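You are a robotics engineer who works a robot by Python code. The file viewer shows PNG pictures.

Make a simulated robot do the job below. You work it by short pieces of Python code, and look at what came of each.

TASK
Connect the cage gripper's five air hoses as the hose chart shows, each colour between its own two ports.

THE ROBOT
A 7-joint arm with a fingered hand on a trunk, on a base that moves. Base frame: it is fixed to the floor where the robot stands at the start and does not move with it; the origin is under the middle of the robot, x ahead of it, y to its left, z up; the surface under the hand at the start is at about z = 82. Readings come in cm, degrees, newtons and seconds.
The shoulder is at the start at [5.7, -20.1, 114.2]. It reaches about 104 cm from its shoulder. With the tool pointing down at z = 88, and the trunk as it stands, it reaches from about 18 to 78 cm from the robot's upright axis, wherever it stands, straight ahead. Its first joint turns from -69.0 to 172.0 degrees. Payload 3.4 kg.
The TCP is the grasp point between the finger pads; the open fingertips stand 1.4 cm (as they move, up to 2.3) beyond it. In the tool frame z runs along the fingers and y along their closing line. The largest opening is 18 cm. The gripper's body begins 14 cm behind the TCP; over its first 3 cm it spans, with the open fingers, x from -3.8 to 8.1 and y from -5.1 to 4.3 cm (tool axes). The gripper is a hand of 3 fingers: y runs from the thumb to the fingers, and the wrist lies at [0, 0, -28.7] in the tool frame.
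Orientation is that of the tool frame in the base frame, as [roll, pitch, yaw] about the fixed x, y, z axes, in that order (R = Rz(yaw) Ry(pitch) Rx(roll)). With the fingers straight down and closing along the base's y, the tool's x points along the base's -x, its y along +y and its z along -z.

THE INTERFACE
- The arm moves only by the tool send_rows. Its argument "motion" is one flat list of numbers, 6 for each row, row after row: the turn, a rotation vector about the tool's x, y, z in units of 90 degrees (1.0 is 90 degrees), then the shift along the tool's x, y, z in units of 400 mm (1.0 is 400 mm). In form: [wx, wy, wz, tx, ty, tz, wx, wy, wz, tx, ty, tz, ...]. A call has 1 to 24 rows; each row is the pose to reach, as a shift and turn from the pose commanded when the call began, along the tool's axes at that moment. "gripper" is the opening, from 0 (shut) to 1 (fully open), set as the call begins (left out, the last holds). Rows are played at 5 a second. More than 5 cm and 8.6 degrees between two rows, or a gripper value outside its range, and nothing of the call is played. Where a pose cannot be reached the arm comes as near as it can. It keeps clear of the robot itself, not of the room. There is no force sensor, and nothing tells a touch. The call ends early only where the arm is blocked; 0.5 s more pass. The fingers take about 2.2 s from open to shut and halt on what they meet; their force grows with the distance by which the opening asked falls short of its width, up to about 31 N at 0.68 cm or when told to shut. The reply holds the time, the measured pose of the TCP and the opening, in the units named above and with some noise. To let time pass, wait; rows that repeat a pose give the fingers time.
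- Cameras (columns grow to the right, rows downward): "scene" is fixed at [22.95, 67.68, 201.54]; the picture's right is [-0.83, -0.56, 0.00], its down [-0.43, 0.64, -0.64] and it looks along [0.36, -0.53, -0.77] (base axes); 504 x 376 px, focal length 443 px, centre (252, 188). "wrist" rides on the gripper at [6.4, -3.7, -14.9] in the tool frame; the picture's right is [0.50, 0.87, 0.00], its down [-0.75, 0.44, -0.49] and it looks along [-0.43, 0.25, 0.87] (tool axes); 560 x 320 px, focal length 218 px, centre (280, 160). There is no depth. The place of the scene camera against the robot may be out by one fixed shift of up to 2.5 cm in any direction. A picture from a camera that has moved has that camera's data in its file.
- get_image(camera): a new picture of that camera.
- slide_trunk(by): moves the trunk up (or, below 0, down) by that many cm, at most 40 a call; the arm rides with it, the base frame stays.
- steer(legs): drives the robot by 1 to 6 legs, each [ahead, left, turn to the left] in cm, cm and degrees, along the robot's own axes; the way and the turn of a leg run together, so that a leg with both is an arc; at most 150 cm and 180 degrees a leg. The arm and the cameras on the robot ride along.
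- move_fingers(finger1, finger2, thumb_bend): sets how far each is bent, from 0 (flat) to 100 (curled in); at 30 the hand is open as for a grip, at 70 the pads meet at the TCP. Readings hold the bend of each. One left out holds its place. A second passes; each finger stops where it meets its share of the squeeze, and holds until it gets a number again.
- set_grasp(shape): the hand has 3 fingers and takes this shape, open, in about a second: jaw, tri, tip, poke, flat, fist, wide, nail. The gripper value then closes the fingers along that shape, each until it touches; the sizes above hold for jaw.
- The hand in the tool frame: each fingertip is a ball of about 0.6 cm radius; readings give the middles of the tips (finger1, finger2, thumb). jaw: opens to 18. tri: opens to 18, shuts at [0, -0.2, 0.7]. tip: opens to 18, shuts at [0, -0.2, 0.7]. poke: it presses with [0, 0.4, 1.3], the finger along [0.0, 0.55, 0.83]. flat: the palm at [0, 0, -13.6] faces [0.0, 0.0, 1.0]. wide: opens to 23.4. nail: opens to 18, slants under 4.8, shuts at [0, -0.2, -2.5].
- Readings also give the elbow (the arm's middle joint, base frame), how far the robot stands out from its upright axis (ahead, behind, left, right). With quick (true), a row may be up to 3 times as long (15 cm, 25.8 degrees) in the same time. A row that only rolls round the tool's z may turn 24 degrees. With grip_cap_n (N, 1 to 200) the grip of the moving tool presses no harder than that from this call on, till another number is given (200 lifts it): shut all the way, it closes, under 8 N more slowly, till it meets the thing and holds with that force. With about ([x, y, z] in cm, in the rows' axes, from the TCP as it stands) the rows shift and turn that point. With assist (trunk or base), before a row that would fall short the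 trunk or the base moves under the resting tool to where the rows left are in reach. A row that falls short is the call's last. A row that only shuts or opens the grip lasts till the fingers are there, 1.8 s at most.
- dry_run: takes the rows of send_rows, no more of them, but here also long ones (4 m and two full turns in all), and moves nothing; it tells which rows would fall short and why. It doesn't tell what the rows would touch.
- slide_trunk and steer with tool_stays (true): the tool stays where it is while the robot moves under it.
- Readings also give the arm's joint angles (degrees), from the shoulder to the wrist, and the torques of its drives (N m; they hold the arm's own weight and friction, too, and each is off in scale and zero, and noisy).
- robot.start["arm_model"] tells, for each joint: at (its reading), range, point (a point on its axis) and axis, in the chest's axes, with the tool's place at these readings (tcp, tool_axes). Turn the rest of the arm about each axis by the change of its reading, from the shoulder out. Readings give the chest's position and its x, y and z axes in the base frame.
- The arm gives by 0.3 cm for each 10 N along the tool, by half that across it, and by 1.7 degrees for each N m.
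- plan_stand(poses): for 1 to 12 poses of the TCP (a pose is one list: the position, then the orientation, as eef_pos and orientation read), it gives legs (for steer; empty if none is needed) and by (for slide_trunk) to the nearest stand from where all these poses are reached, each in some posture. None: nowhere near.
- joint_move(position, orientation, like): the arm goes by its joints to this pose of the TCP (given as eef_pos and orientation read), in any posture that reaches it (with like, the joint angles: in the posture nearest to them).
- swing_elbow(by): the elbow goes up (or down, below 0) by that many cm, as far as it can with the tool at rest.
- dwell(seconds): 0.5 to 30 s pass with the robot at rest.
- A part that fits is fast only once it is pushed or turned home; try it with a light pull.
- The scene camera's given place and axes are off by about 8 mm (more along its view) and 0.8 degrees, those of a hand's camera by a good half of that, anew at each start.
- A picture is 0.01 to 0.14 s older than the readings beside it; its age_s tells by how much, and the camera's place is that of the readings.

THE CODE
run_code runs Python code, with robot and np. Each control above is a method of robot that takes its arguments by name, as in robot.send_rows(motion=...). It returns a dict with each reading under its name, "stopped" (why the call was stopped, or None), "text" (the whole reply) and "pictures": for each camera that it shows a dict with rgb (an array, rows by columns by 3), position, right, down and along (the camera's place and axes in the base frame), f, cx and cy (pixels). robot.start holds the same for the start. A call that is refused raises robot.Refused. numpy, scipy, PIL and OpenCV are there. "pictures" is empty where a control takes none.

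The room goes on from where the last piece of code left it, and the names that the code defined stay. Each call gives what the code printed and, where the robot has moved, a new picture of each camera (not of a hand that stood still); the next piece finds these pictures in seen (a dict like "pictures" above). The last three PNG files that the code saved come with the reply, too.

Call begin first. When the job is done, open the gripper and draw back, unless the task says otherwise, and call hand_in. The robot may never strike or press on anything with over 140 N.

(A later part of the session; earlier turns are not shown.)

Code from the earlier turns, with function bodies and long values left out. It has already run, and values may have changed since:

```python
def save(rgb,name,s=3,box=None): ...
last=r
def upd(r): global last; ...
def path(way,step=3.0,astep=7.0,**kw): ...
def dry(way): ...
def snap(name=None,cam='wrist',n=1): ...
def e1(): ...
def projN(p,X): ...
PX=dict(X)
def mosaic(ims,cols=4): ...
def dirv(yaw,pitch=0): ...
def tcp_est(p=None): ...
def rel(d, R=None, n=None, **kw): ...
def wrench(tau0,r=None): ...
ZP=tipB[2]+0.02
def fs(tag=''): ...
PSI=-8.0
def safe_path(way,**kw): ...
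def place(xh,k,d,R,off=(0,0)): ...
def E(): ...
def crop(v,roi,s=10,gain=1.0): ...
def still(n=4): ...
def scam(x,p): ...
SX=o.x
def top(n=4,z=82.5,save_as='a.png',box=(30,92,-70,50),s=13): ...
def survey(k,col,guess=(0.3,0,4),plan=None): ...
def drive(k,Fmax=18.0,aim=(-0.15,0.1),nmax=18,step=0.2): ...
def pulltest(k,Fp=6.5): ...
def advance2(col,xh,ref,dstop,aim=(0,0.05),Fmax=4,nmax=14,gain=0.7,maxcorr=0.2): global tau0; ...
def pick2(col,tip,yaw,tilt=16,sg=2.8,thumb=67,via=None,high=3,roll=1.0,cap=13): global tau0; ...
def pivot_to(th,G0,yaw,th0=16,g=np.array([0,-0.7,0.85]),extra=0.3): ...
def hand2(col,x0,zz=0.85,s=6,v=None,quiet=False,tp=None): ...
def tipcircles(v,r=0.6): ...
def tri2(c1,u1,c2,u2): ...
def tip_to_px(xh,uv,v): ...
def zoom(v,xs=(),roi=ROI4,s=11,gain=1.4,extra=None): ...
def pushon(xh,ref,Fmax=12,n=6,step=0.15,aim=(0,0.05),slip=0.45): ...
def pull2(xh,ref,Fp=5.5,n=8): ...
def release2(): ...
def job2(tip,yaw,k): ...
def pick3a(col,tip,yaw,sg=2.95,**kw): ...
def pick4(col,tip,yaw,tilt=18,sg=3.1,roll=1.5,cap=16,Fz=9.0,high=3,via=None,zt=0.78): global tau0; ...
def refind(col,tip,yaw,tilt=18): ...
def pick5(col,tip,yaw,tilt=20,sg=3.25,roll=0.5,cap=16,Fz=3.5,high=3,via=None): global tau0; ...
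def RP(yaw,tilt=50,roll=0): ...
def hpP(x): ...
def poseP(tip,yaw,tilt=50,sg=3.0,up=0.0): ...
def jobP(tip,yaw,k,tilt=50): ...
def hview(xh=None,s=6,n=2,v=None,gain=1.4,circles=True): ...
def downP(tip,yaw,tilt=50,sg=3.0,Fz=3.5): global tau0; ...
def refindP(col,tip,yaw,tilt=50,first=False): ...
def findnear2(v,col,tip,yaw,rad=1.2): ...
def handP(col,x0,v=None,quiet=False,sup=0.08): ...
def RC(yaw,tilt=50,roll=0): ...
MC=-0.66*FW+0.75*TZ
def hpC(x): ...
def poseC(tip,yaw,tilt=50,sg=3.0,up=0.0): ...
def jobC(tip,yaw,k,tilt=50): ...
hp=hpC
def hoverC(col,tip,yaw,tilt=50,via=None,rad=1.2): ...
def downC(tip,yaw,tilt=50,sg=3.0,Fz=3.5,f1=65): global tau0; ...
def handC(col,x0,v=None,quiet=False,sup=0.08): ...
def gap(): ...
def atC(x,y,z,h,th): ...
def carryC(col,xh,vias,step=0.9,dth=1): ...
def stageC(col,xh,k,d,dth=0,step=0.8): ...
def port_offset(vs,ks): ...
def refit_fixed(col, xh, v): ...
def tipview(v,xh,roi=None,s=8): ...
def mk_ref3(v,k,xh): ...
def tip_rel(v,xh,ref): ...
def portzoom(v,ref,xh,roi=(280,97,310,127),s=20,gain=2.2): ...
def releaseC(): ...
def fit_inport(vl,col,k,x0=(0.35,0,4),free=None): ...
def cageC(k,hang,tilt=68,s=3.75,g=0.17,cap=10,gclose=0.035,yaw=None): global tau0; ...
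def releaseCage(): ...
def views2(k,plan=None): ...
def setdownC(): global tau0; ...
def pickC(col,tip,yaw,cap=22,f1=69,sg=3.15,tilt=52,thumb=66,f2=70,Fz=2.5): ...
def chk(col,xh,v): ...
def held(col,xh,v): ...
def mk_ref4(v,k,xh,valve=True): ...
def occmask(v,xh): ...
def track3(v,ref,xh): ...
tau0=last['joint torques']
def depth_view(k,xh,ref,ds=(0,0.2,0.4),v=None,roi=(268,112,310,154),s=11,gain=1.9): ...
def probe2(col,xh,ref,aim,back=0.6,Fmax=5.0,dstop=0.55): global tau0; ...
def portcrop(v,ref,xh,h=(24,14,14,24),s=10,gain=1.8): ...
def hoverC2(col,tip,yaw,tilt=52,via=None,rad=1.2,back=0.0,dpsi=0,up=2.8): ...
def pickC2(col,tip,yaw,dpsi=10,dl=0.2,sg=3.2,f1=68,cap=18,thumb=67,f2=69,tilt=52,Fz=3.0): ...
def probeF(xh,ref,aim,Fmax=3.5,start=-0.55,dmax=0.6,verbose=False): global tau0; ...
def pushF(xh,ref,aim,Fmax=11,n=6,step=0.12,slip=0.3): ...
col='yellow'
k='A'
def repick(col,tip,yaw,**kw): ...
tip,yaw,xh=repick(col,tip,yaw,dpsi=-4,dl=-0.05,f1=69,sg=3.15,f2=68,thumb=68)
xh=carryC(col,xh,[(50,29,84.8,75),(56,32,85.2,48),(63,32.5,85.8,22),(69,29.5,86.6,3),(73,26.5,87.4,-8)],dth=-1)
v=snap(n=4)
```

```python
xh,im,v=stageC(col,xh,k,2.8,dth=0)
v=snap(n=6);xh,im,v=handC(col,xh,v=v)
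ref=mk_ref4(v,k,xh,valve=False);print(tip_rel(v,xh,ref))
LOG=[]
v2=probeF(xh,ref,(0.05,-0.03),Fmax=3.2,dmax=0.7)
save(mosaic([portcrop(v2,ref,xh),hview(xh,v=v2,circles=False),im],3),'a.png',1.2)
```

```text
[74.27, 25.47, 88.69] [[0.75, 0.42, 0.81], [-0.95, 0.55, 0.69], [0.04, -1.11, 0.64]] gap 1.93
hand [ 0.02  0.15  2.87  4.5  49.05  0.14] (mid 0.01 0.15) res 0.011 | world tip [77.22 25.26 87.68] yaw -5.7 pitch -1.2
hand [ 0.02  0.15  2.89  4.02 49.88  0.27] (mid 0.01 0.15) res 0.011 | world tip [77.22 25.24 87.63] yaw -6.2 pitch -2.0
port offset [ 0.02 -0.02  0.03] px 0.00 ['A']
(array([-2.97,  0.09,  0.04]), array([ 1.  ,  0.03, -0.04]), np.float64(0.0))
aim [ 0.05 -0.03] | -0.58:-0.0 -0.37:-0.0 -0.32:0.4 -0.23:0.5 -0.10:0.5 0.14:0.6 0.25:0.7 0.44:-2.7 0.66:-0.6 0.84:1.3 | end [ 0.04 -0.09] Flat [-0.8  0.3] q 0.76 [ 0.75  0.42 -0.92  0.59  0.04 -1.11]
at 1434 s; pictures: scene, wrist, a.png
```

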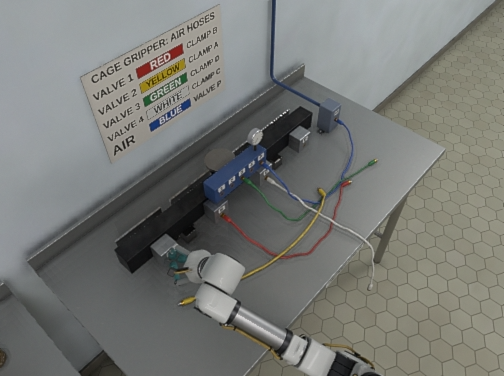

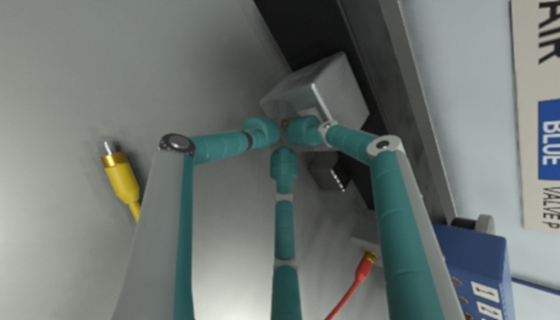

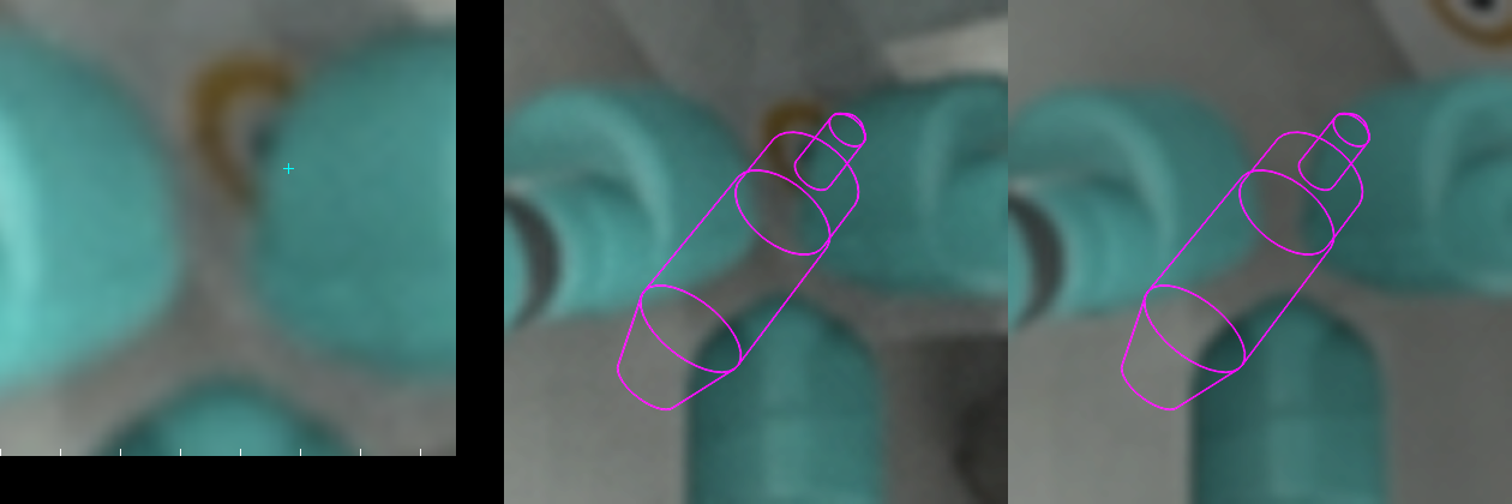

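```python
rel(E().T@np.array([-5,0,4]),step=1.2)
upd(robot.move_fingers(finger1=60,finger2=61,thumb_bend=60))
safe_path([(np.array([58,14,104.]),RC(25,52))],step=2.5)
top()
```

```text
at 1439 s; pictures: scene, wrist, a.png
```

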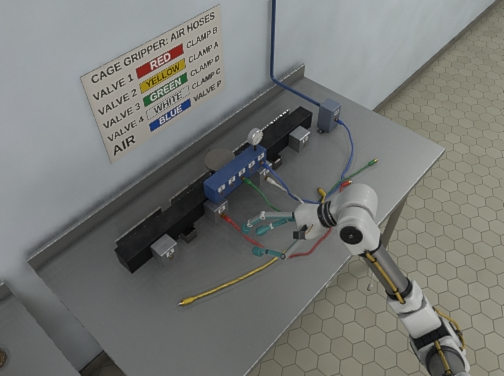

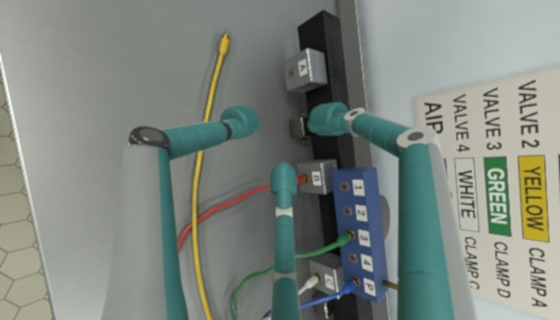

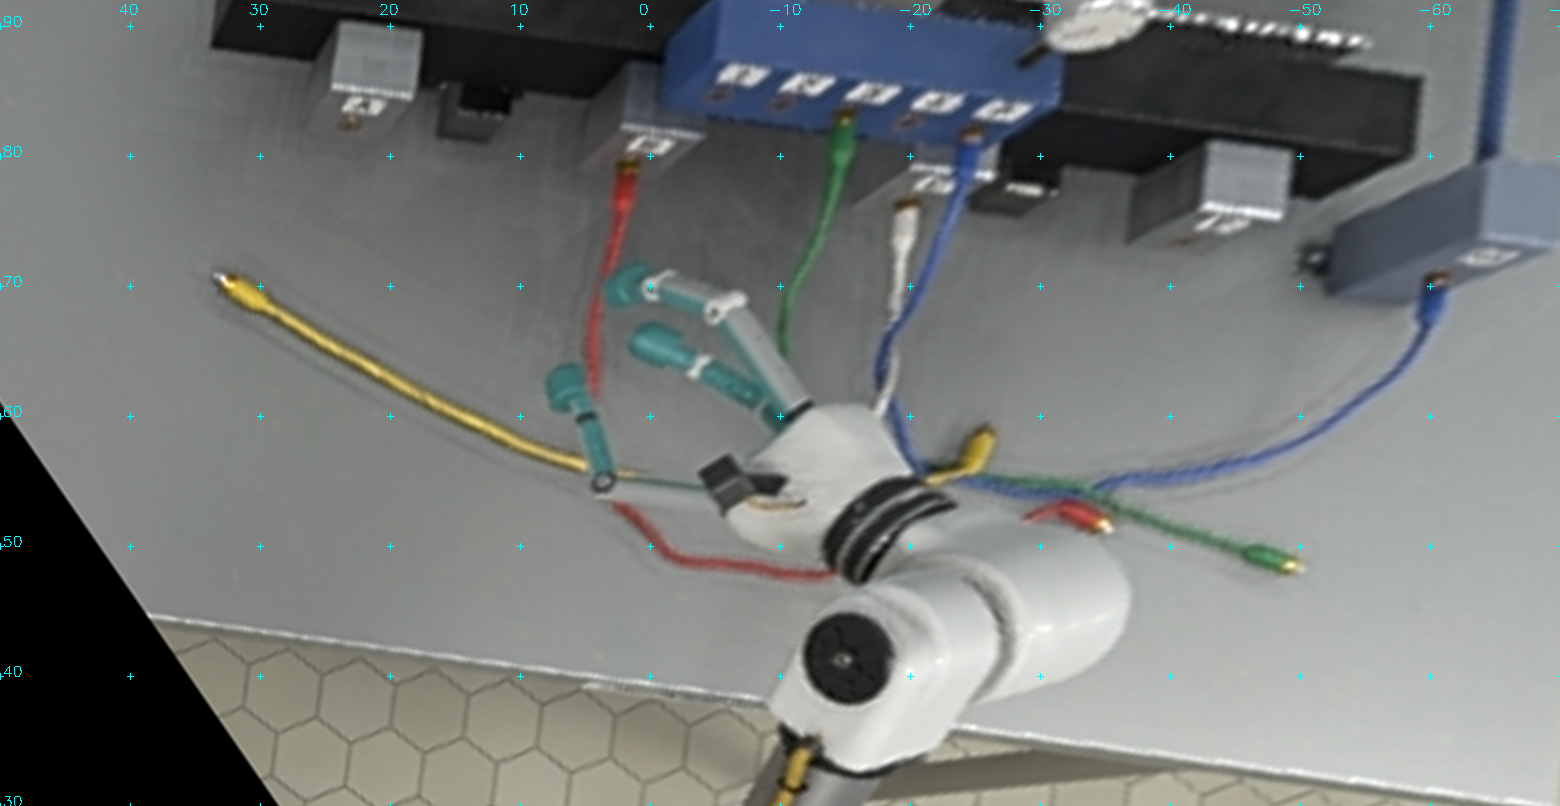

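```python
def presson(p,Fz,n=10,corr=True):
    for i in range(n):
        pe=np.mean([tcp_est()[0] for j in range(2)],0);e=p-pe;e[2]=0
        c=np.clip(0.6*e,-0.1,0.1) if (corr and np.linalg.norm(e)>0.07) else np.zeros(3)
        rel(c+[0,0,-0.07]);F=wrench(tau0)
        if F[2]>Fz: break
    v=snap();pe,Re=tcp_est(v)
    print('tips z',np.array([(pe+Re@np.array(t))[2] for t in last['fingertips']]),'F',F.round(1),last['fingertips'],'steps',i+1)
def pickC3(col,tip,yaw,dpsi=-2,dl=0.05,sg=3.2,f1=69,cap=18,thumb=68,f2=68,tilt=52,Fz=4.5):
    G=np.array(tip)-dirv(yaw)*sg-dl*dirv(yaw+90);y2=yaw-dpsi;t2=G+dirv(y2)*sg
    upd(robot.send_rows(motion=[0]*6,grip_cap_n=cap))
    downC(t2,y2,tilt,sg,Fz=1.8,f1=f1)
    upd(robot.move_fingers(thumb_bend=66,finger2=67))
    presson(poseC(t2,y2,tilt,sg)[0],Fz,corr=False)
    ims=[hview()]
    upd(robot.move_fingers(thumb_bend=thumb,finger2=f2));upd(robot.dwell(seconds=0.5));fs();ims.append(hview())
    rel([0,0,0.6],step=0.25);fs();ims.append(hview())
    rel([0,0,0.8],step=0.4);fs();xh,im,v=handC(col,[0,0,sg,dpsi,tilt-1]);ims.append(im);print('gap %.2f'%gap(),still(3),'held %.2f'%held(col,xh,v))
    save(mosaic(ims,4),'a.png',1.1)
    return xh
tip=np.array([70.9,33.4,ZP]);yaw=60
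tip,yaw=hoverC2(col,tip,yaw,via=[(np.array([64,26,98.]),RC(50,52))],back=1.0,rad=1.5)
xh=pickC3(col,tip,yaw)
```

```text
plug [71.26 33.5  82.7  58.18 -0.32] score 0.18 from guess [0.36 0.1  0.  ]
tips z [84.14 82.74 82.77] F [0.2 0.8 3.3] off (fwd,left) [ 0.02 -0.01] [[0.79, 0.4, 0.7], [-1.48, 0.85, 0.73], [0.0, -1.68, 0.72]]
tips z [83.86 82.91 82.63] F [2.  1.  4.6] [[0.79, 0.4, 0.7], [-0.77, 0.8, 0.76], [-0.05, -1.36, 0.64]] steps 4
 [69.63, 30.44, 83.64] [68.0, 67.0, 69.0] [[0.93, 0.52, 0.74], [-1.11, 0.75, 0.88], [0.01, -1.11, 0.79]] 0.25 F [1.05 0.79 4.4 ]
 [69.64, 30.55, 84.03] [69.0, 67.0, 68.0] [[0.76, 0.31, 0.68], [-1.09, 0.75, 0.88], [0.03, -1.18, 0.79]] 0.29 F [ 1.6   0.77 -1.66]
 [69.71, 30.53, 84.73] [69.0, 67.0, 68.0] [[0.76, 0.31, 0.68], [-1.09, 0.75, 0.88], [0.03, -1.18, 0.79]] 0.29 F [ 1.83  1.15 -1.45]
hand [-0.16  0.09  3.67  1.96 55.81 -1.7 ] (mid -0.08 0.02) res 0.105 | world tip [71.57 33.88 83.56] yaw 61.9 pitch -3.8
gap 2.23 [0.007, 0.006] held 0.88
at 1464 s; pictures: scene, wrist, b.png, a.png
```

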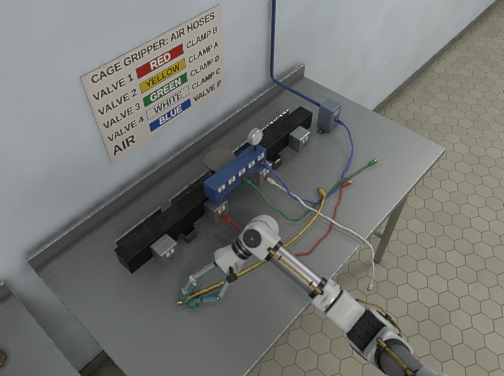

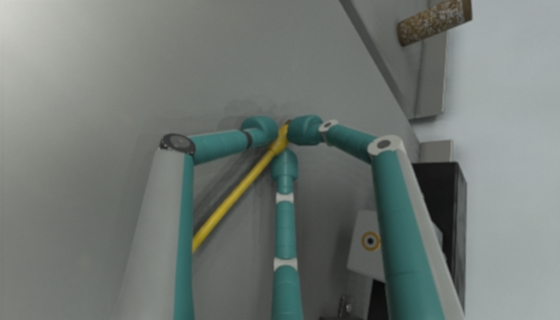

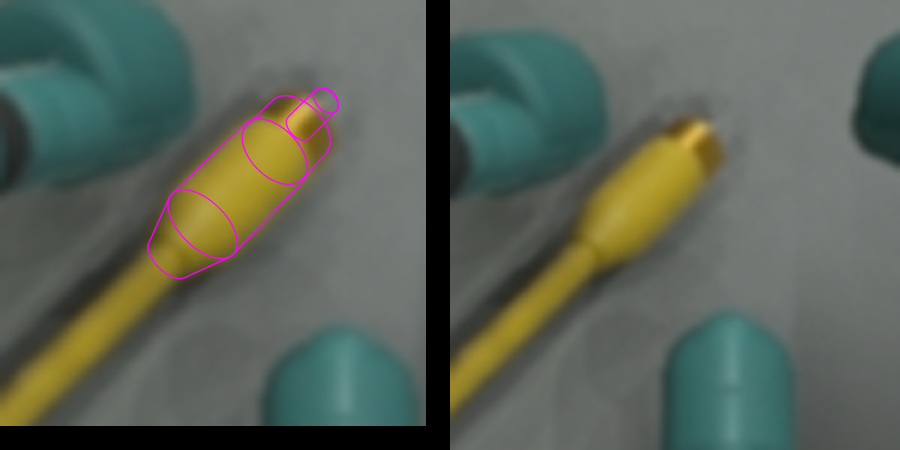

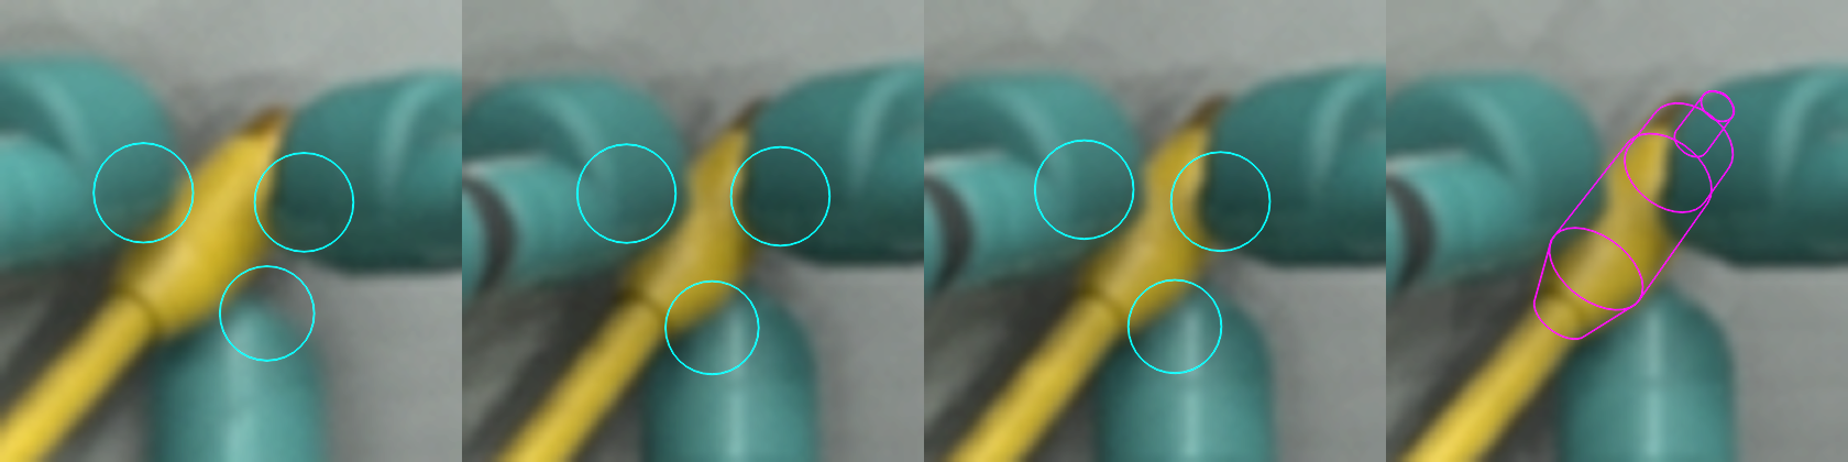

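```python
def carryC(col,xh,vias,step=0.9,dth=-1,phi=None):
    ims=[]
    def W(xh,via):
        x,y,z,h=via;R=RC(h-xh[3],(xh[4] if phi is None else phi)+dth);return (np.array([x,y,z],float)-R@MC,R)
    t=dry([W(xh,v) for v in vias])
    if not t.startswith('every'): print(t);raise RuntimeError('reach')
    for via in vias:
        path([W(xh,via)],step=step,astep=3.5)
        x2,im,v=handC(col,xh,quiet=True);ims.append(im);h=held(col,x2,v)
        print(via,np.array(last['fingertips']).ravel(),'gap %.2f'%gap(),x2,'held %.2f'%h)
        if gap()<1.95 or (col!='white' and h<0.35): save(mosaic(ims,4),'a.png',0.8);raise RuntimeError('lost')
        xh=x2
        if xh[4]<30: print('nose came up');break
    save(mosaic(ims,4),'a.png',0.8)
    return xh
xh=carryC(col,xh,[(70.5,35,84,63),(71.5,39.5,84,66),(72,35,84.4,42),(72.3,31,85.2,19),(72.6,28,86.3,2),(72.8,26.2,87.4,-8)],dth=-2)
```

```text
(70.5, 35, 84, 63) [ 0.76  0.31  0.68 -1.09  0.75  0.88  0.03 -1.18  0.79] gap 2.23 [-0.16  0.11  3.66  2.62 55.46 -0.25] held 0.87
(71.5, 39.5, 84, 66) [ 0.76  0.31  0.68 -1.09  0.75  0.88  0.03 -1.18  0.79] gap 2.23 [-0.15  0.11  3.66  1.7  57.34 -0.47] held 0.85
(72, 35, 84.4, 42) [ 0.76  0.31  0.68 -1.09  0.75  0.88  0.03 -1.18  0.79] gap 2.23 [-0.16  0.13  3.66  1.87 56.52 -1.54] held 1.02
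(72.3, 31, 85.2, 19) [ 0.76  0.31  0.68 -1.09  0.75  0.88  0.03 -1.18  0.79] gap 2.23 [-0.17  0.12  3.66  3.06 53.24 -0.12] held 1.13
(72.6, 28, 86.3, 2) [ 0.76  0.31  0.68 -1.09  0.75  0.88  0.03 -1.18  0.79] gap 2.23 [-0.18  0.12  3.67  4.67 52.08 -2.71] held 1.21
(72.8, 26.2, 87.4, -8) [ 0.76  0.31  0.68 -1.09  0.75  0.88  0.03 -1.18  0.79] gap 2.23 [-0.19  0.13  3.64  3.71 54.49 -2.82] held 1.17
at 1476 s; pictures: scene, wrist, a.png
```

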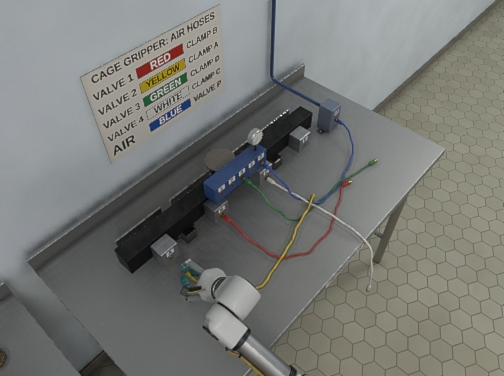

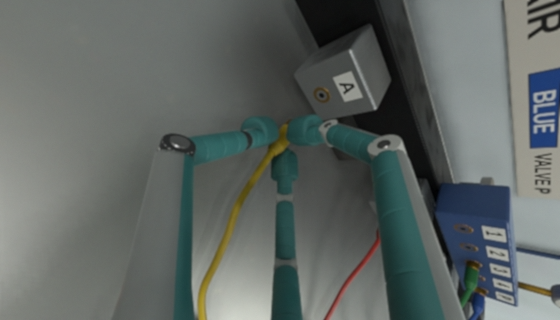

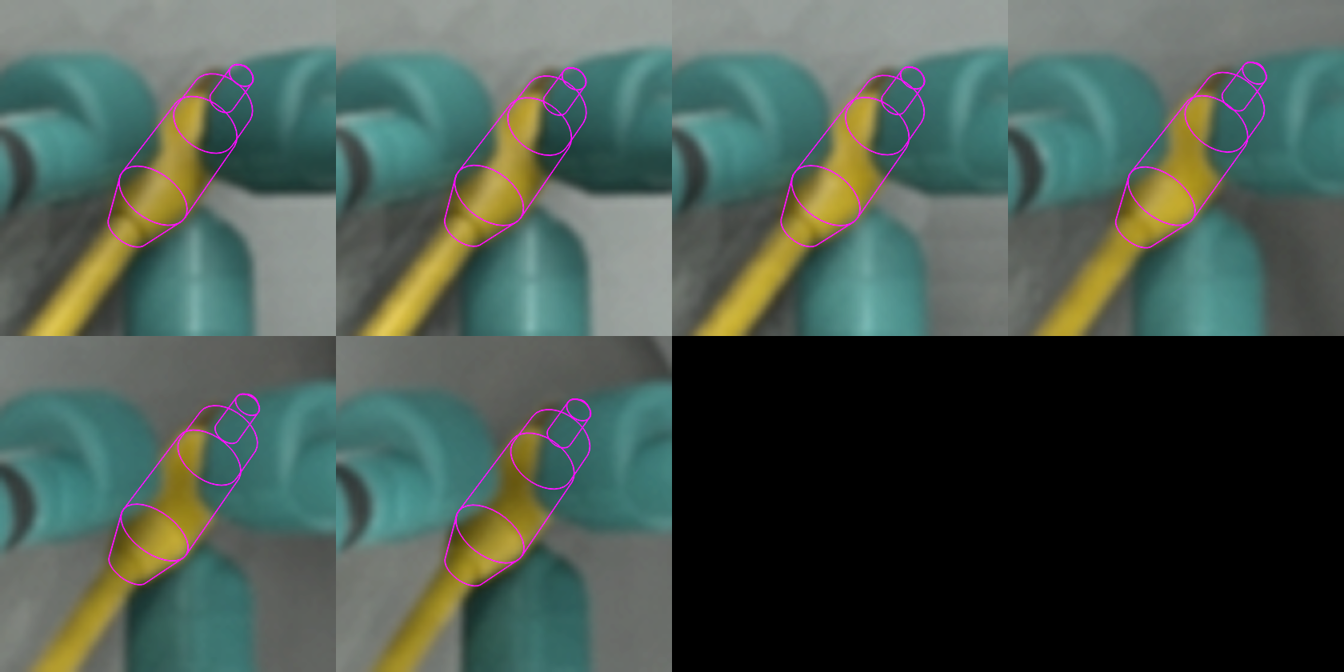

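```python
xh=np.array([-0.17,0.12,3.66,2.8,54.5,-2])
R=RC(PSI-xh[3],xh[4]-0.5);p,R=place(xh,k,2.8,R);safe_path([(p,R)],step=0.8,astep=3)
v=snap(n=6);chk(col,xh,v);xh=refit_fixed(col,xh,v);print(xh)
ref=mk_ref4(v,k,xh,valve=False);print(tip_rel(v,xh,ref))
LOG=[];vs_=[]
for aim in [(0.0,0),(0.2,0)]:
    vs_.append(probeF(xh,ref,aim,Fmax=3.0,dmax=0.7));chk(col,xh,vs_[-1])
save(mosaic([portcrop(v,ref,xh) for v in vs_]+[hview(xh,v=vs_[-1],circles=False)],3),'a.png',1.2)
```

```text
[-0.2   0.12  3.65  4.36 54.5  -3.92]
port offset [ 0.06 -0.08  0.12] px 0.00 ['A']
(array([-3.05,  0.07, -0.24]), array([ 1.  ,  0.03, -0.01]), np.float64(0.0))
aim [0. 0.] | -0.39:-0.0 -0.42:-0.4 -0.27:0.7 -0.13:1.8 0.00:0.3 0.12:2.1 0.14:3.5 | end [0.04 0.01] Flat [ 0.6 -0.1] q 0.35 [ 0.76  0.31 -1.09  0.75  0.03 -1.18]
aim [0.2 0. ] | -0.48:-0.0 -0.27:0.3 -0.15:0.5 -0.14:-1.8 -0.01:1.0 0.14:1.2 0.13:2.4 0.35:3.7 | end [0.23 0.08] Flat [-0.7 -0.4] q 0.38 [ 0.76  0.31 -1.16  0.61  0.03 -1.18]
at 1489 s; pictures: scene, wrist, a.png
```

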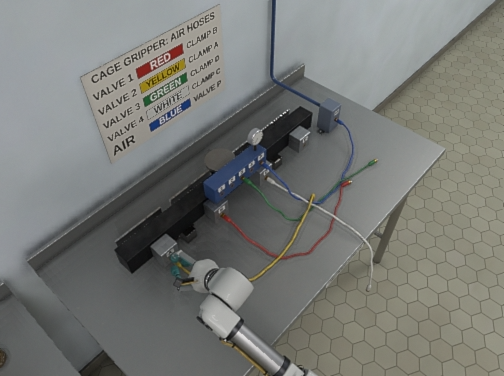

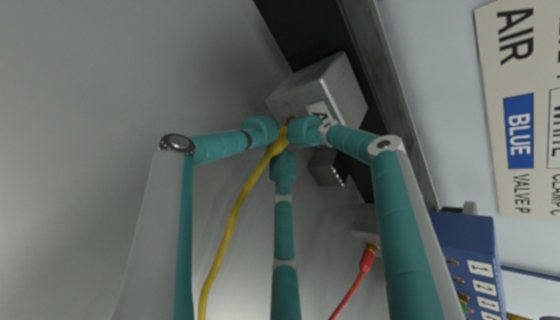

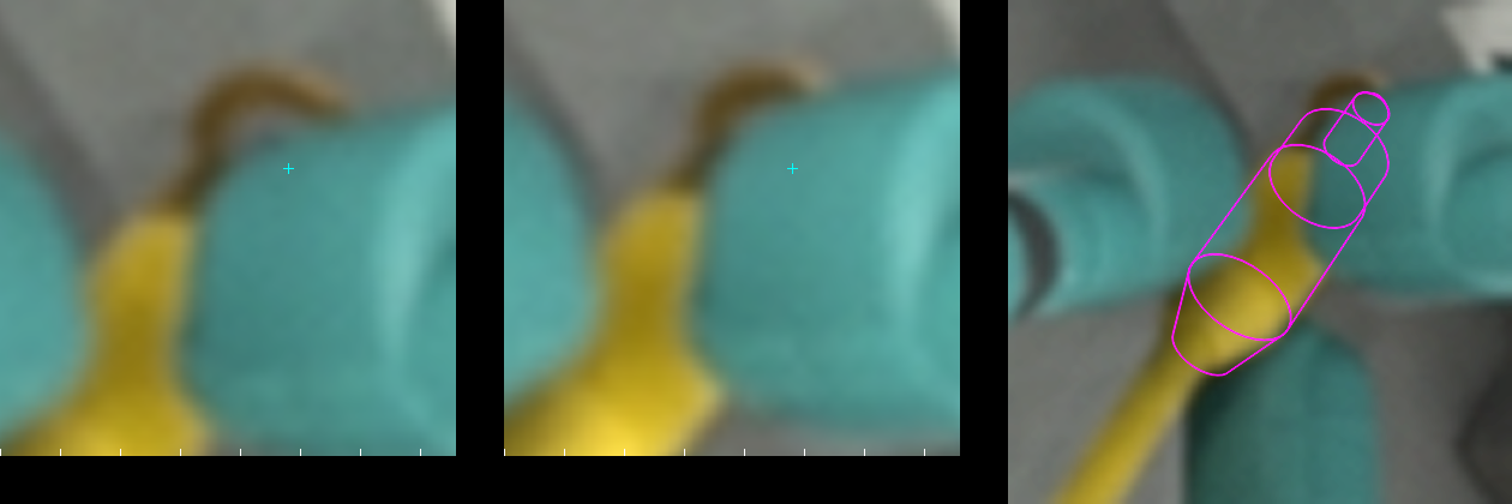

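```python
vs_=[]
for aim in [(0.38,-0.03),(0.2,-0.15)]:
    vs_.append(probeF(xh,ref,aim,Fmax=3.0,dmax=0.7));chk(col,xh,vs_[-1])
save(mosaic([portcrop(v,ref,xh) for v in vs_]+[hview(xh,v=vs_[-1],circles=False)],3),'a.png',1.0)
```

```text
aim [ 0.38 -0.03] | -0.43:-0.0 -0.40:-0.3 -0.20:1.3 -0.14:0.6 0.06:2.8 0.19:1.3 0.18:3.5 | end [ 0.39 -0.12] Flat [-1.7  0.1] q 0.34 [ 0.76  0.31 -1.16  0.61  0.03 -1.18]
aim [ 0.2  -0.15] | -0.52:-0.0 -0.32:0.0 -0.26:-1.6 -0.06:0.6 0.00:-0.8 0.07:2.3 0.21:4.5 | end [ 0.22 -0.11] Flat [0.9 0.4] q 0.34 [ 0.76  0.31 -1.04  0.43  0.03 -1.18]
at 1501 s; pictures: scene, wrist, a.png
```

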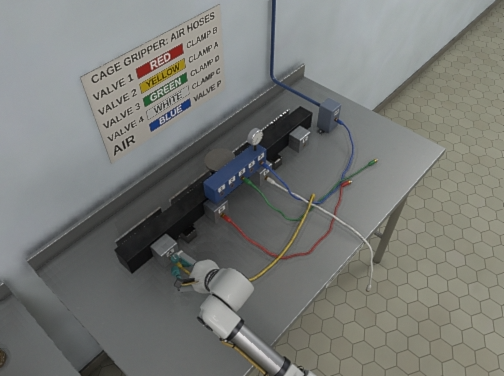

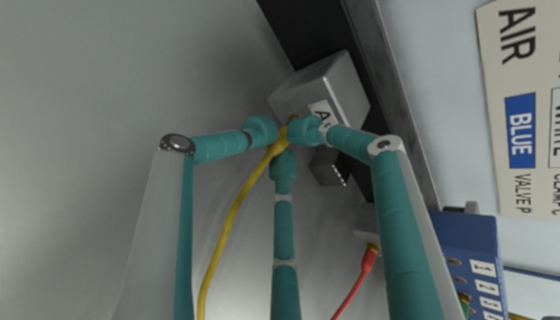

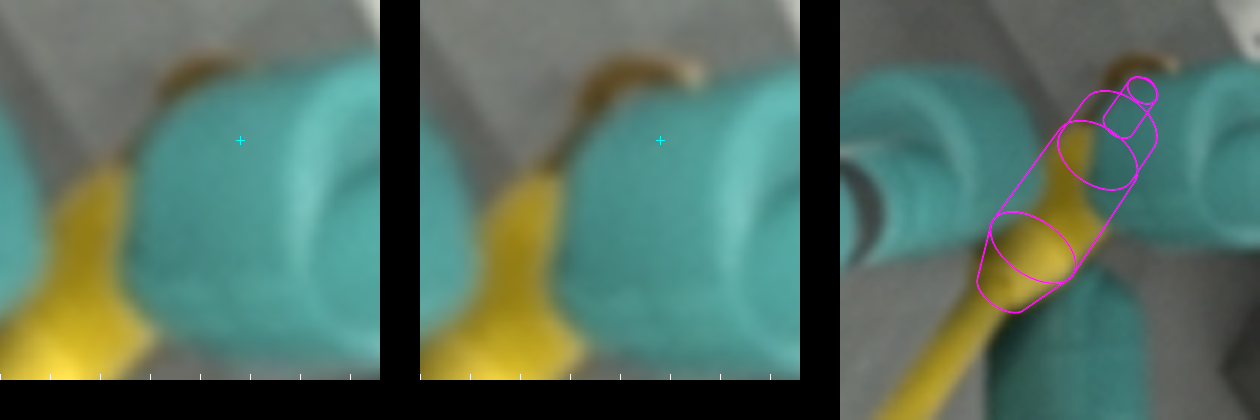

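```python
rel(-0.7*e1(),step=0.35);v=snap(n=6);x2=refit_fixed(col,xh,v);print(xh,x2,'tip shift',E()@(tcp_est(v)[1]@(hp(x2)[0]-hp(xh)[0])),last['fingertips'])
xh=x2
vs_=[probeF(xh,ref,(0.18,0.15),Fmax=3.5,dmax=0.7)]
save(mosaic([portcrop(v,ref,xh) for v in vs_]+[hview(xh,v=vs_[-1],circles=False),hview(xh,v=v,circles=False)],3),'a.png',1.0)
```

```text
[-0.2   0.12  3.65  4.36 54.5  -3.92] [-0.18  0.12  3.66  0.67 54.5  -2.09] tip shift [ 0.   -0.21 -0.  ] [[0.76, 0.31, 0.68], [-1.04, 0.63, 0.76], [0.03, -1.18, 0.79]]
aim [0.18 0.15] | -0.32:-0.0 -0.26:-0.8 -0.10:-0.2 -0.02:0.3 0.12:-0.9 0.20:2.4 0.22:3.6 | end [0.2  0.17] Flat [-0.5 -0.6] q 0.36 [ 0.76  0.31 -1.15  0.55  0.03 -1.18]
at 1509 s; pictures: scene, wrist, a.png
```

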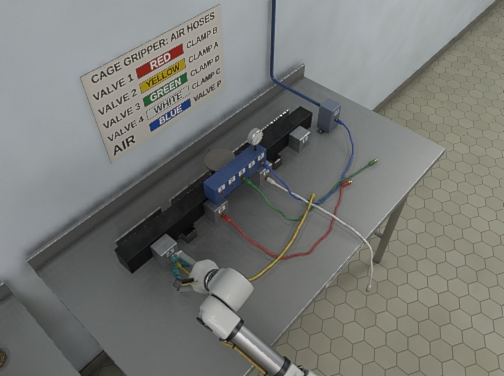

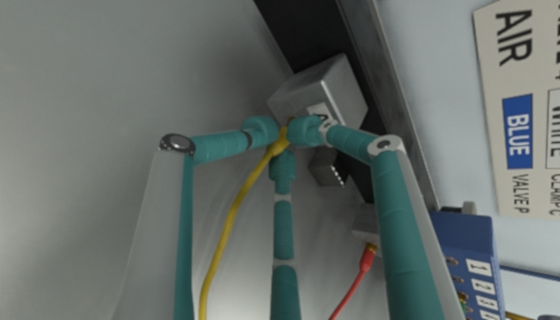

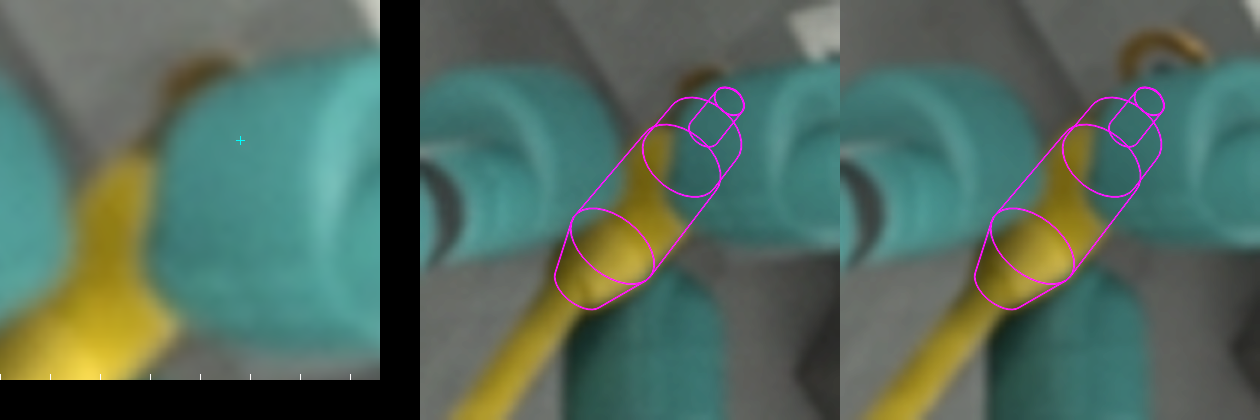

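```python
vs_=[probeF(xh,ref,(0.02,0.13),Fmax=3.5,dmax=0.7)]
save(mosaic([portcrop(v,ref,xh) for v in vs_]+[hview(xh,v=vs_[-1],circles=False)],3),'a.png',1.0)
```

```text
aim [0.02 0.13] | -0.40:-0.0 -0.29:0.1 -0.18:0.2 -0.13:1.3 0.13:0.9 0.09:1.5 0.13:5.5 | end [-0.01  0.13] Flat [ 1.1 -0.2] q 0.37 [ 0.76  0.31 -1.15  0.55  0.03 -1.18]
at 1515 s; pictures: scene, wrist, a.png
```

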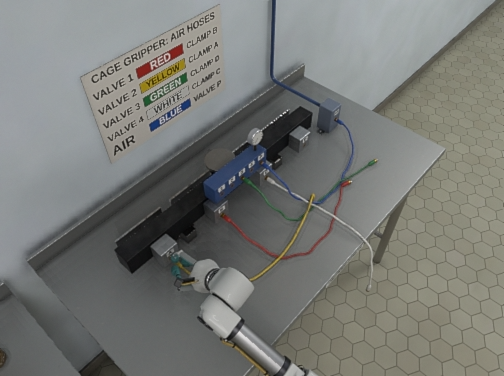

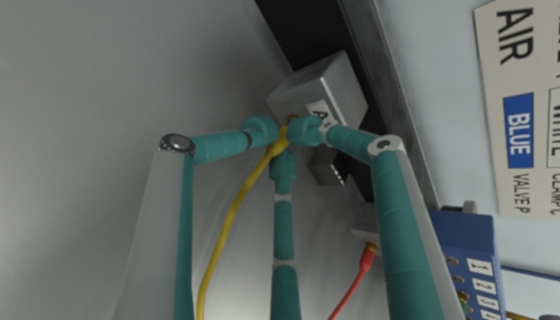

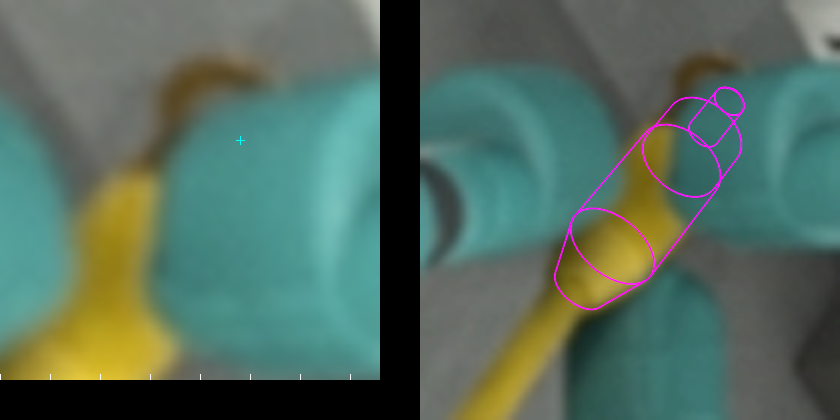

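```python
def tipavg(xh,ref,n=3):
    vs=[snap() for i in range(n)];D=[tip_rel(v,xh,ref) for v in vs]
    v=dict(vs[-1]);return np.mean([d[0] for d in D],0),v
def probeQ(xh,ref,aim,Fmax=3.8,back=-0.35,dmax=0.75,step=0.12):
    global tau0
    aim=np.array(aim,float)
    d,v=tipavg(xh,ref,2)
    if d[0]>back: rel(E().T@np.r_[back-d[0]-0.15,0,0],step=0.35)
    for i in range(4):
        d,v=tipavg(xh,ref,2);e=aim-d[1:]
        if np.abs(e).max()<0.06 and d[0]>back-0.25: break
        rel(E().T@np.r_[np.clip(back-0.1-d[0],0,0.8),0.95*e],step=0.4)
    log=[];taus=[]
    for i in range(14):
        e=aim-d[1:];c=np.clip(0.6*e,-0.08,0.08);c[np.abs(e)<0.04]=0
        if d[0]>0.0: c*=0.5
        rel(E().T@np.r_[step,c]);d,v=tipavg(xh,ref,2)
        if d[0]<-0.08 or not taus: taus.append(last['joint torques']);tau0=np.mean(taus[-2:],0)
        F=E()@wrench(tau0);log.append(np.r_[d,F])
        if (F[0]<-Fmax and d[0]>-0.1) or F[0]<-8 or d[0]>dmax: break
    d,v=tipavg(xh,ref,4);L=np.array(log);d4=d[0]-(-F[0]-4)/35
    print('aim',aim,'end',d[1:],'D4 %.2f'%d4,'| '+' '.join('%.2f:%.1f'%(l[0],-l[3]) for l in L),'|',np.array(last['fingertips'])[:,:2].ravel())
    return d4,d,v
out=[]
for aim in [(0.2,0.02),(0.37,0.05),(0.2,0.35),(0.2,-0.3),(0.03,0.32)]:
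    r=probeQ(xh,ref,aim);out.append(r);chk(col,xh,r[2])
    if r[0]>0.36: break
save(mosaic([portcrop(r[2],ref,xh) for r in out],5),'a.png',0.9)
```

```text
aim [0.2  0.02] end [0.24 0.01] D4 0.11 | -0.12:-0.0 -0.13:0.6 0.07:-3.8 0.09:2.8 0.13:4.6 | [ 0.76  0.31 -1.15  0.55  0.03 -1.18]
aim [0.37 0.05] end [0.37 0.01] D4 0.21 | -0.22:-0.0 0.01:0.8 0.13:-0.2 0.12:1.3 0.22:4.4 | [ 0.76  0.31 -1.15  0.55  0.03 -1.18]
aim [0.2  0.35] end [0.23 0.24] D4 0.23 | -0.29:-0.0 -0.14:0.3 -0.13:-0.1 0.04:-0.6 0.08:0.1 0.23:3.5 0.26:5.1 | [ 0.76  0.31 -1.19  0.55  0.03 -1.18]
aim [ 0.2 -0.3] end [ 0.22 -0.23] D4 0.30 | -0.24:-0.0 -0.13:-3.0 0.09:1.9 0.08:2.2 0.27:2.5 0.30:0.8 0.36:6.1 | [ 0.76  0.31 -1.18  0.5   0.03 -1.18]
aim [0.03 0.32] end [0.06 0.21] D4 0.15 | -0.28:-0.0 -0.24:0.2 -0.12:0.5 0.10:-3.8 0.12:-1.0 0.17:3.5 0.21:2.7 0.23:6.8 | [ 0.76  0.31 -1.17  0.38  0.03 -1.18]
at 1543 s; pictures: scene, wrist, a.png
```

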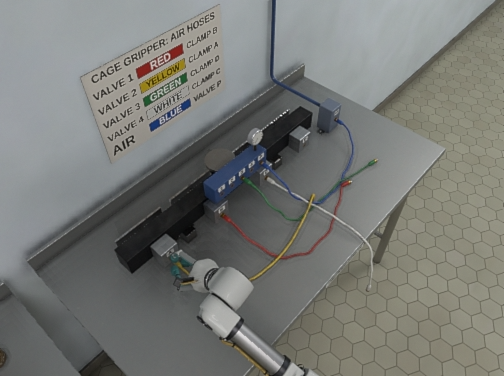

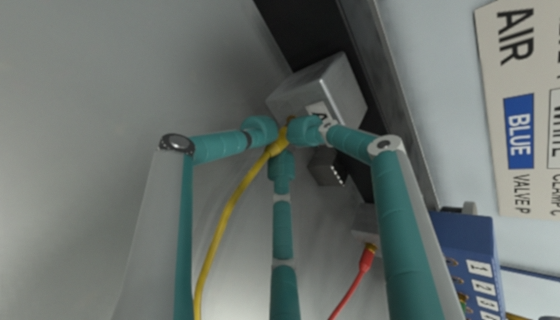

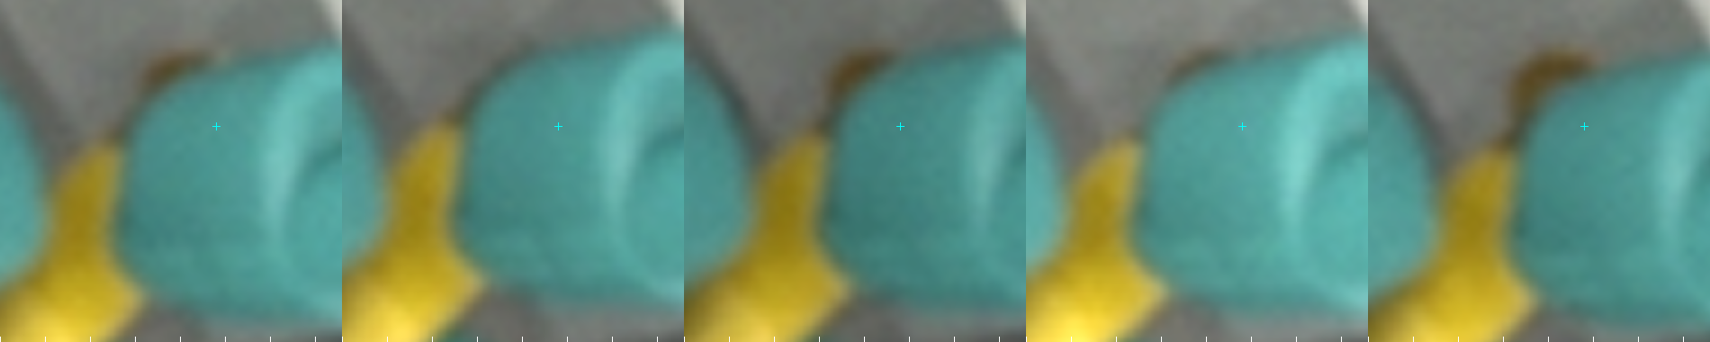

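```python
rel(-0.9*e1(),step=0.35);v=snap(n=8);x2=refit_fixed(col,xh,v);x3,im3,_=handC(col,xh,v=v)
print(xh,x2,'tip shift',E()@(tcp_est(v)[1]@(hp(x2)[0]-hp(xh)[0])),E()@(tcp_est(v)[1]@(hp(x3)[0]-hp(xh)[0])),last['fingertips'])
sv=snap(cam='scene',n=16);sc=scam(SX,sv);u=projN(sc,PX[k])
roi=(int(u[0])-12,int(u[1])-14,int(u[0])+33,int(u[1])+31)
r_=(255,105,305,165)
save(mosaic([crop(v,r_,11,1.6),tipview(v,x2,r_,s=11),crop(sv,roi,14,1.6)],3),'a.png',1.0)
```

```text
hand [-0.13  0.1   3.55  0.93 53.62 -2.09] (mid 0.02 -0.03) res 0.106 | world tip [79.79 24.83 87.86] yaw -9.7 pitch 0.3
[-0.18  0.12  3.66  0.67 54.5  -2.09] [-0.13  0.12  3.53  0.56 54.5  -2.96] tip shift [-0.12  0.05  0.  ] [-0.1   0.07  0.04] [[0.76, 0.31, 0.68], [-1.1, 0.51, 0.89], [0.03, -1.18, 0.79]]
at 1544 s; pictures: scene, wrist, a.png
```

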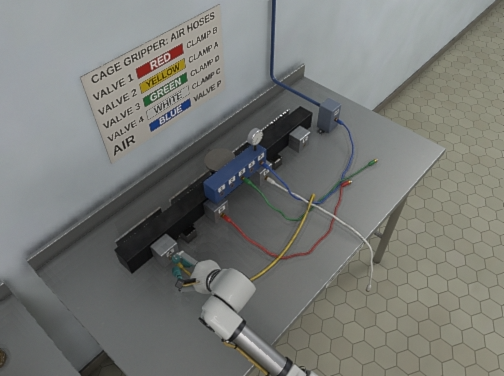

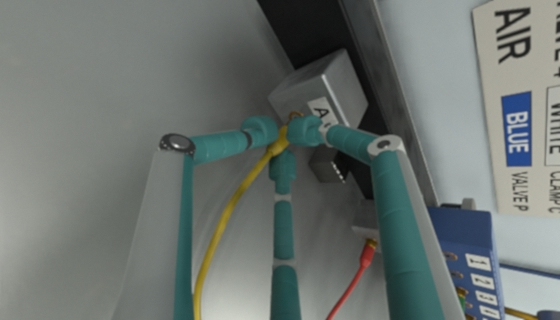

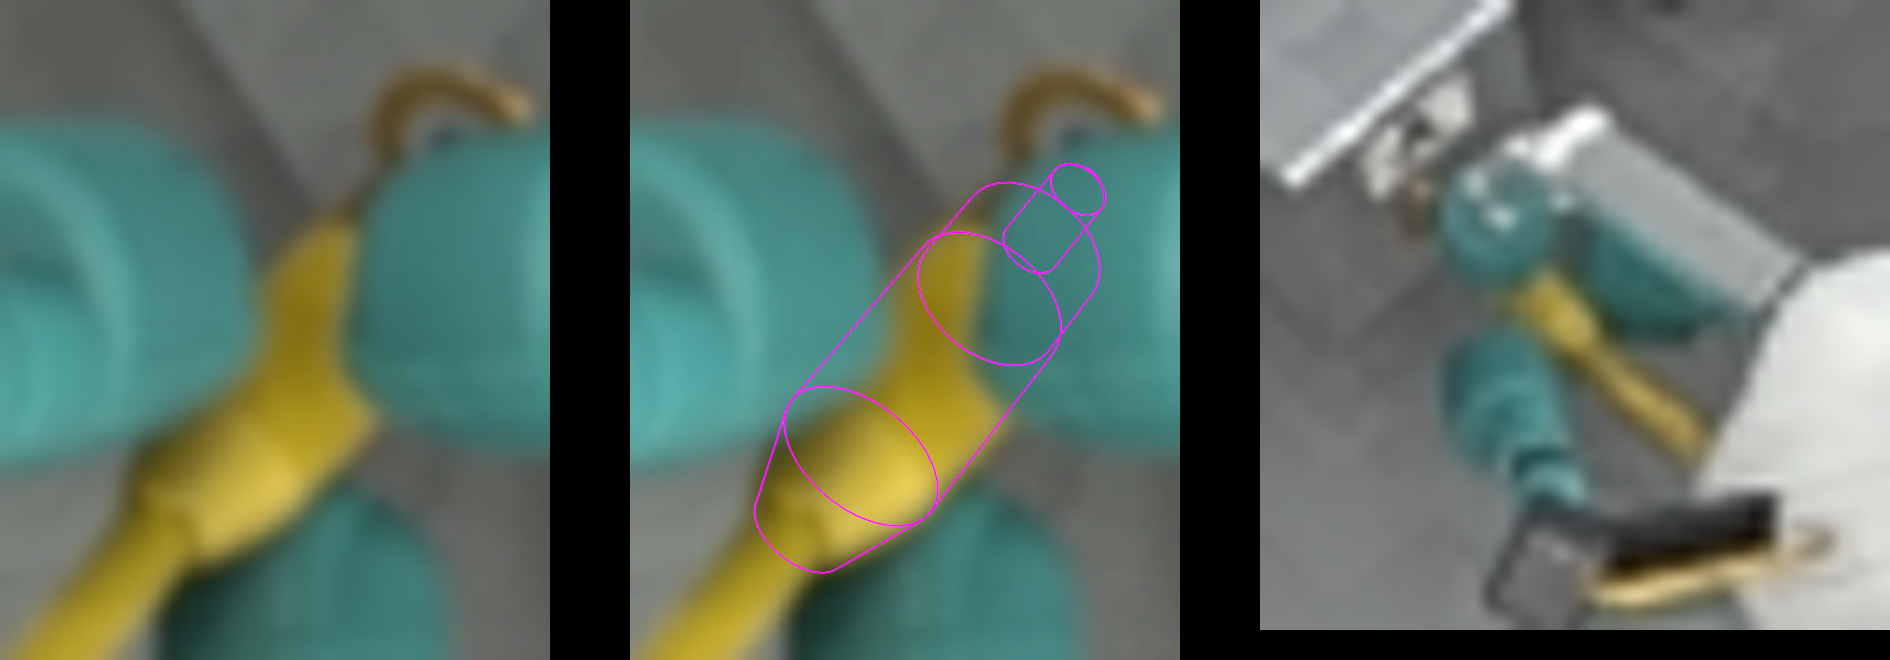

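```python
xh=x2;out=[]
for aim in [(0.36,-0.25),(0.1,-0.3),(0.25,-0.47),(-0.1,-0.15)]:
    r=probeQ(xh,ref,aim,back=-0.45);out.append(r);chk(col,xh,r[2])
    if r[0]>0.27: break
save(mosaic([portcrop(r[2],ref,xh) for r in out],5),'a.png',0.9)
```

```text
aim [ 0.36 -0.25] end [ 0.36 -0.3 ] D4 0.14 | -0.44:-0.0 -0.38:-0.3 -0.16:-0.3 -0.04:0.4 0.11:1.2 0.15:4.2 | [ 0.76  0.31 -1.17  0.5   0.03 -1.18]
aim [ 0.1 -0.3] end [ 0.1  -0.42] D4 0.39 | -0.42:-0.0 -0.28:0.2 -0.25:0.2 -0.00:0.4 0.07:-0.1 0.17:3.7 0.29:3.6 0.41:4.8 | [ 0.76  0.31 -1.18  0.45  0.03 -1.18]
at 1555 s; pictures: scene, wrist, a.png
```

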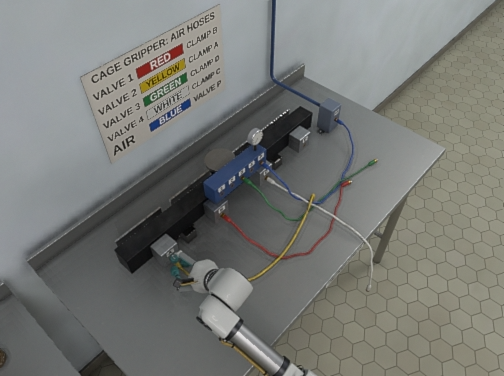

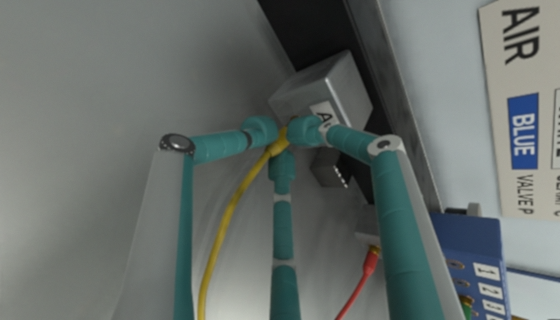

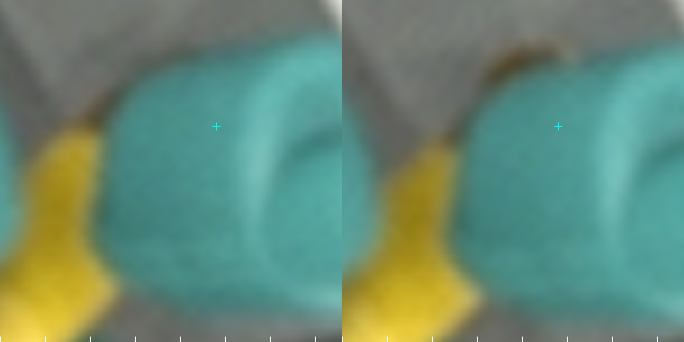

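```python
ims=pushF(xh,ref,(0.1,-0.35),Fmax=8.5,n=5)
v=snap(n=5)
save(mosaic(ims+depth_view(k,xh,ref,ds=(0,0.4),v=v,roi=(265,105,303,143),s=10)[1:],4),'a.png',1.0)
```

```text
[ 0.41  0.11 -0.42] [-4.7 -0.1 -0.6] [ 0.76  0.31  0.68 -1.18  0.45  0.87  0.03 -1.18  0.79] gap 2.03
[ 0.44  0.12 -0.32] [-7.   0.2 -0.6] [ 0.76  0.31  0.68 -1.19  0.38  0.8   0.03 -1.18  0.79] gap 1.98
[ 0.56  0.11 -0.38] [-8.4 -0.8 -0.7] [ 0.76  0.31  0.68 -1.28  0.36  0.83  0.03 -1.18  0.79] gap 2.02
[ 0.59  0.12 -0.4 ] [-9.7  0.1 -0. ] [ 0.76  0.31  0.68 -1.28  0.36  0.83  0.03 -1.18  0.79] gap 2.02
at 1556 s; pictures: scene, wrist, a.png
```

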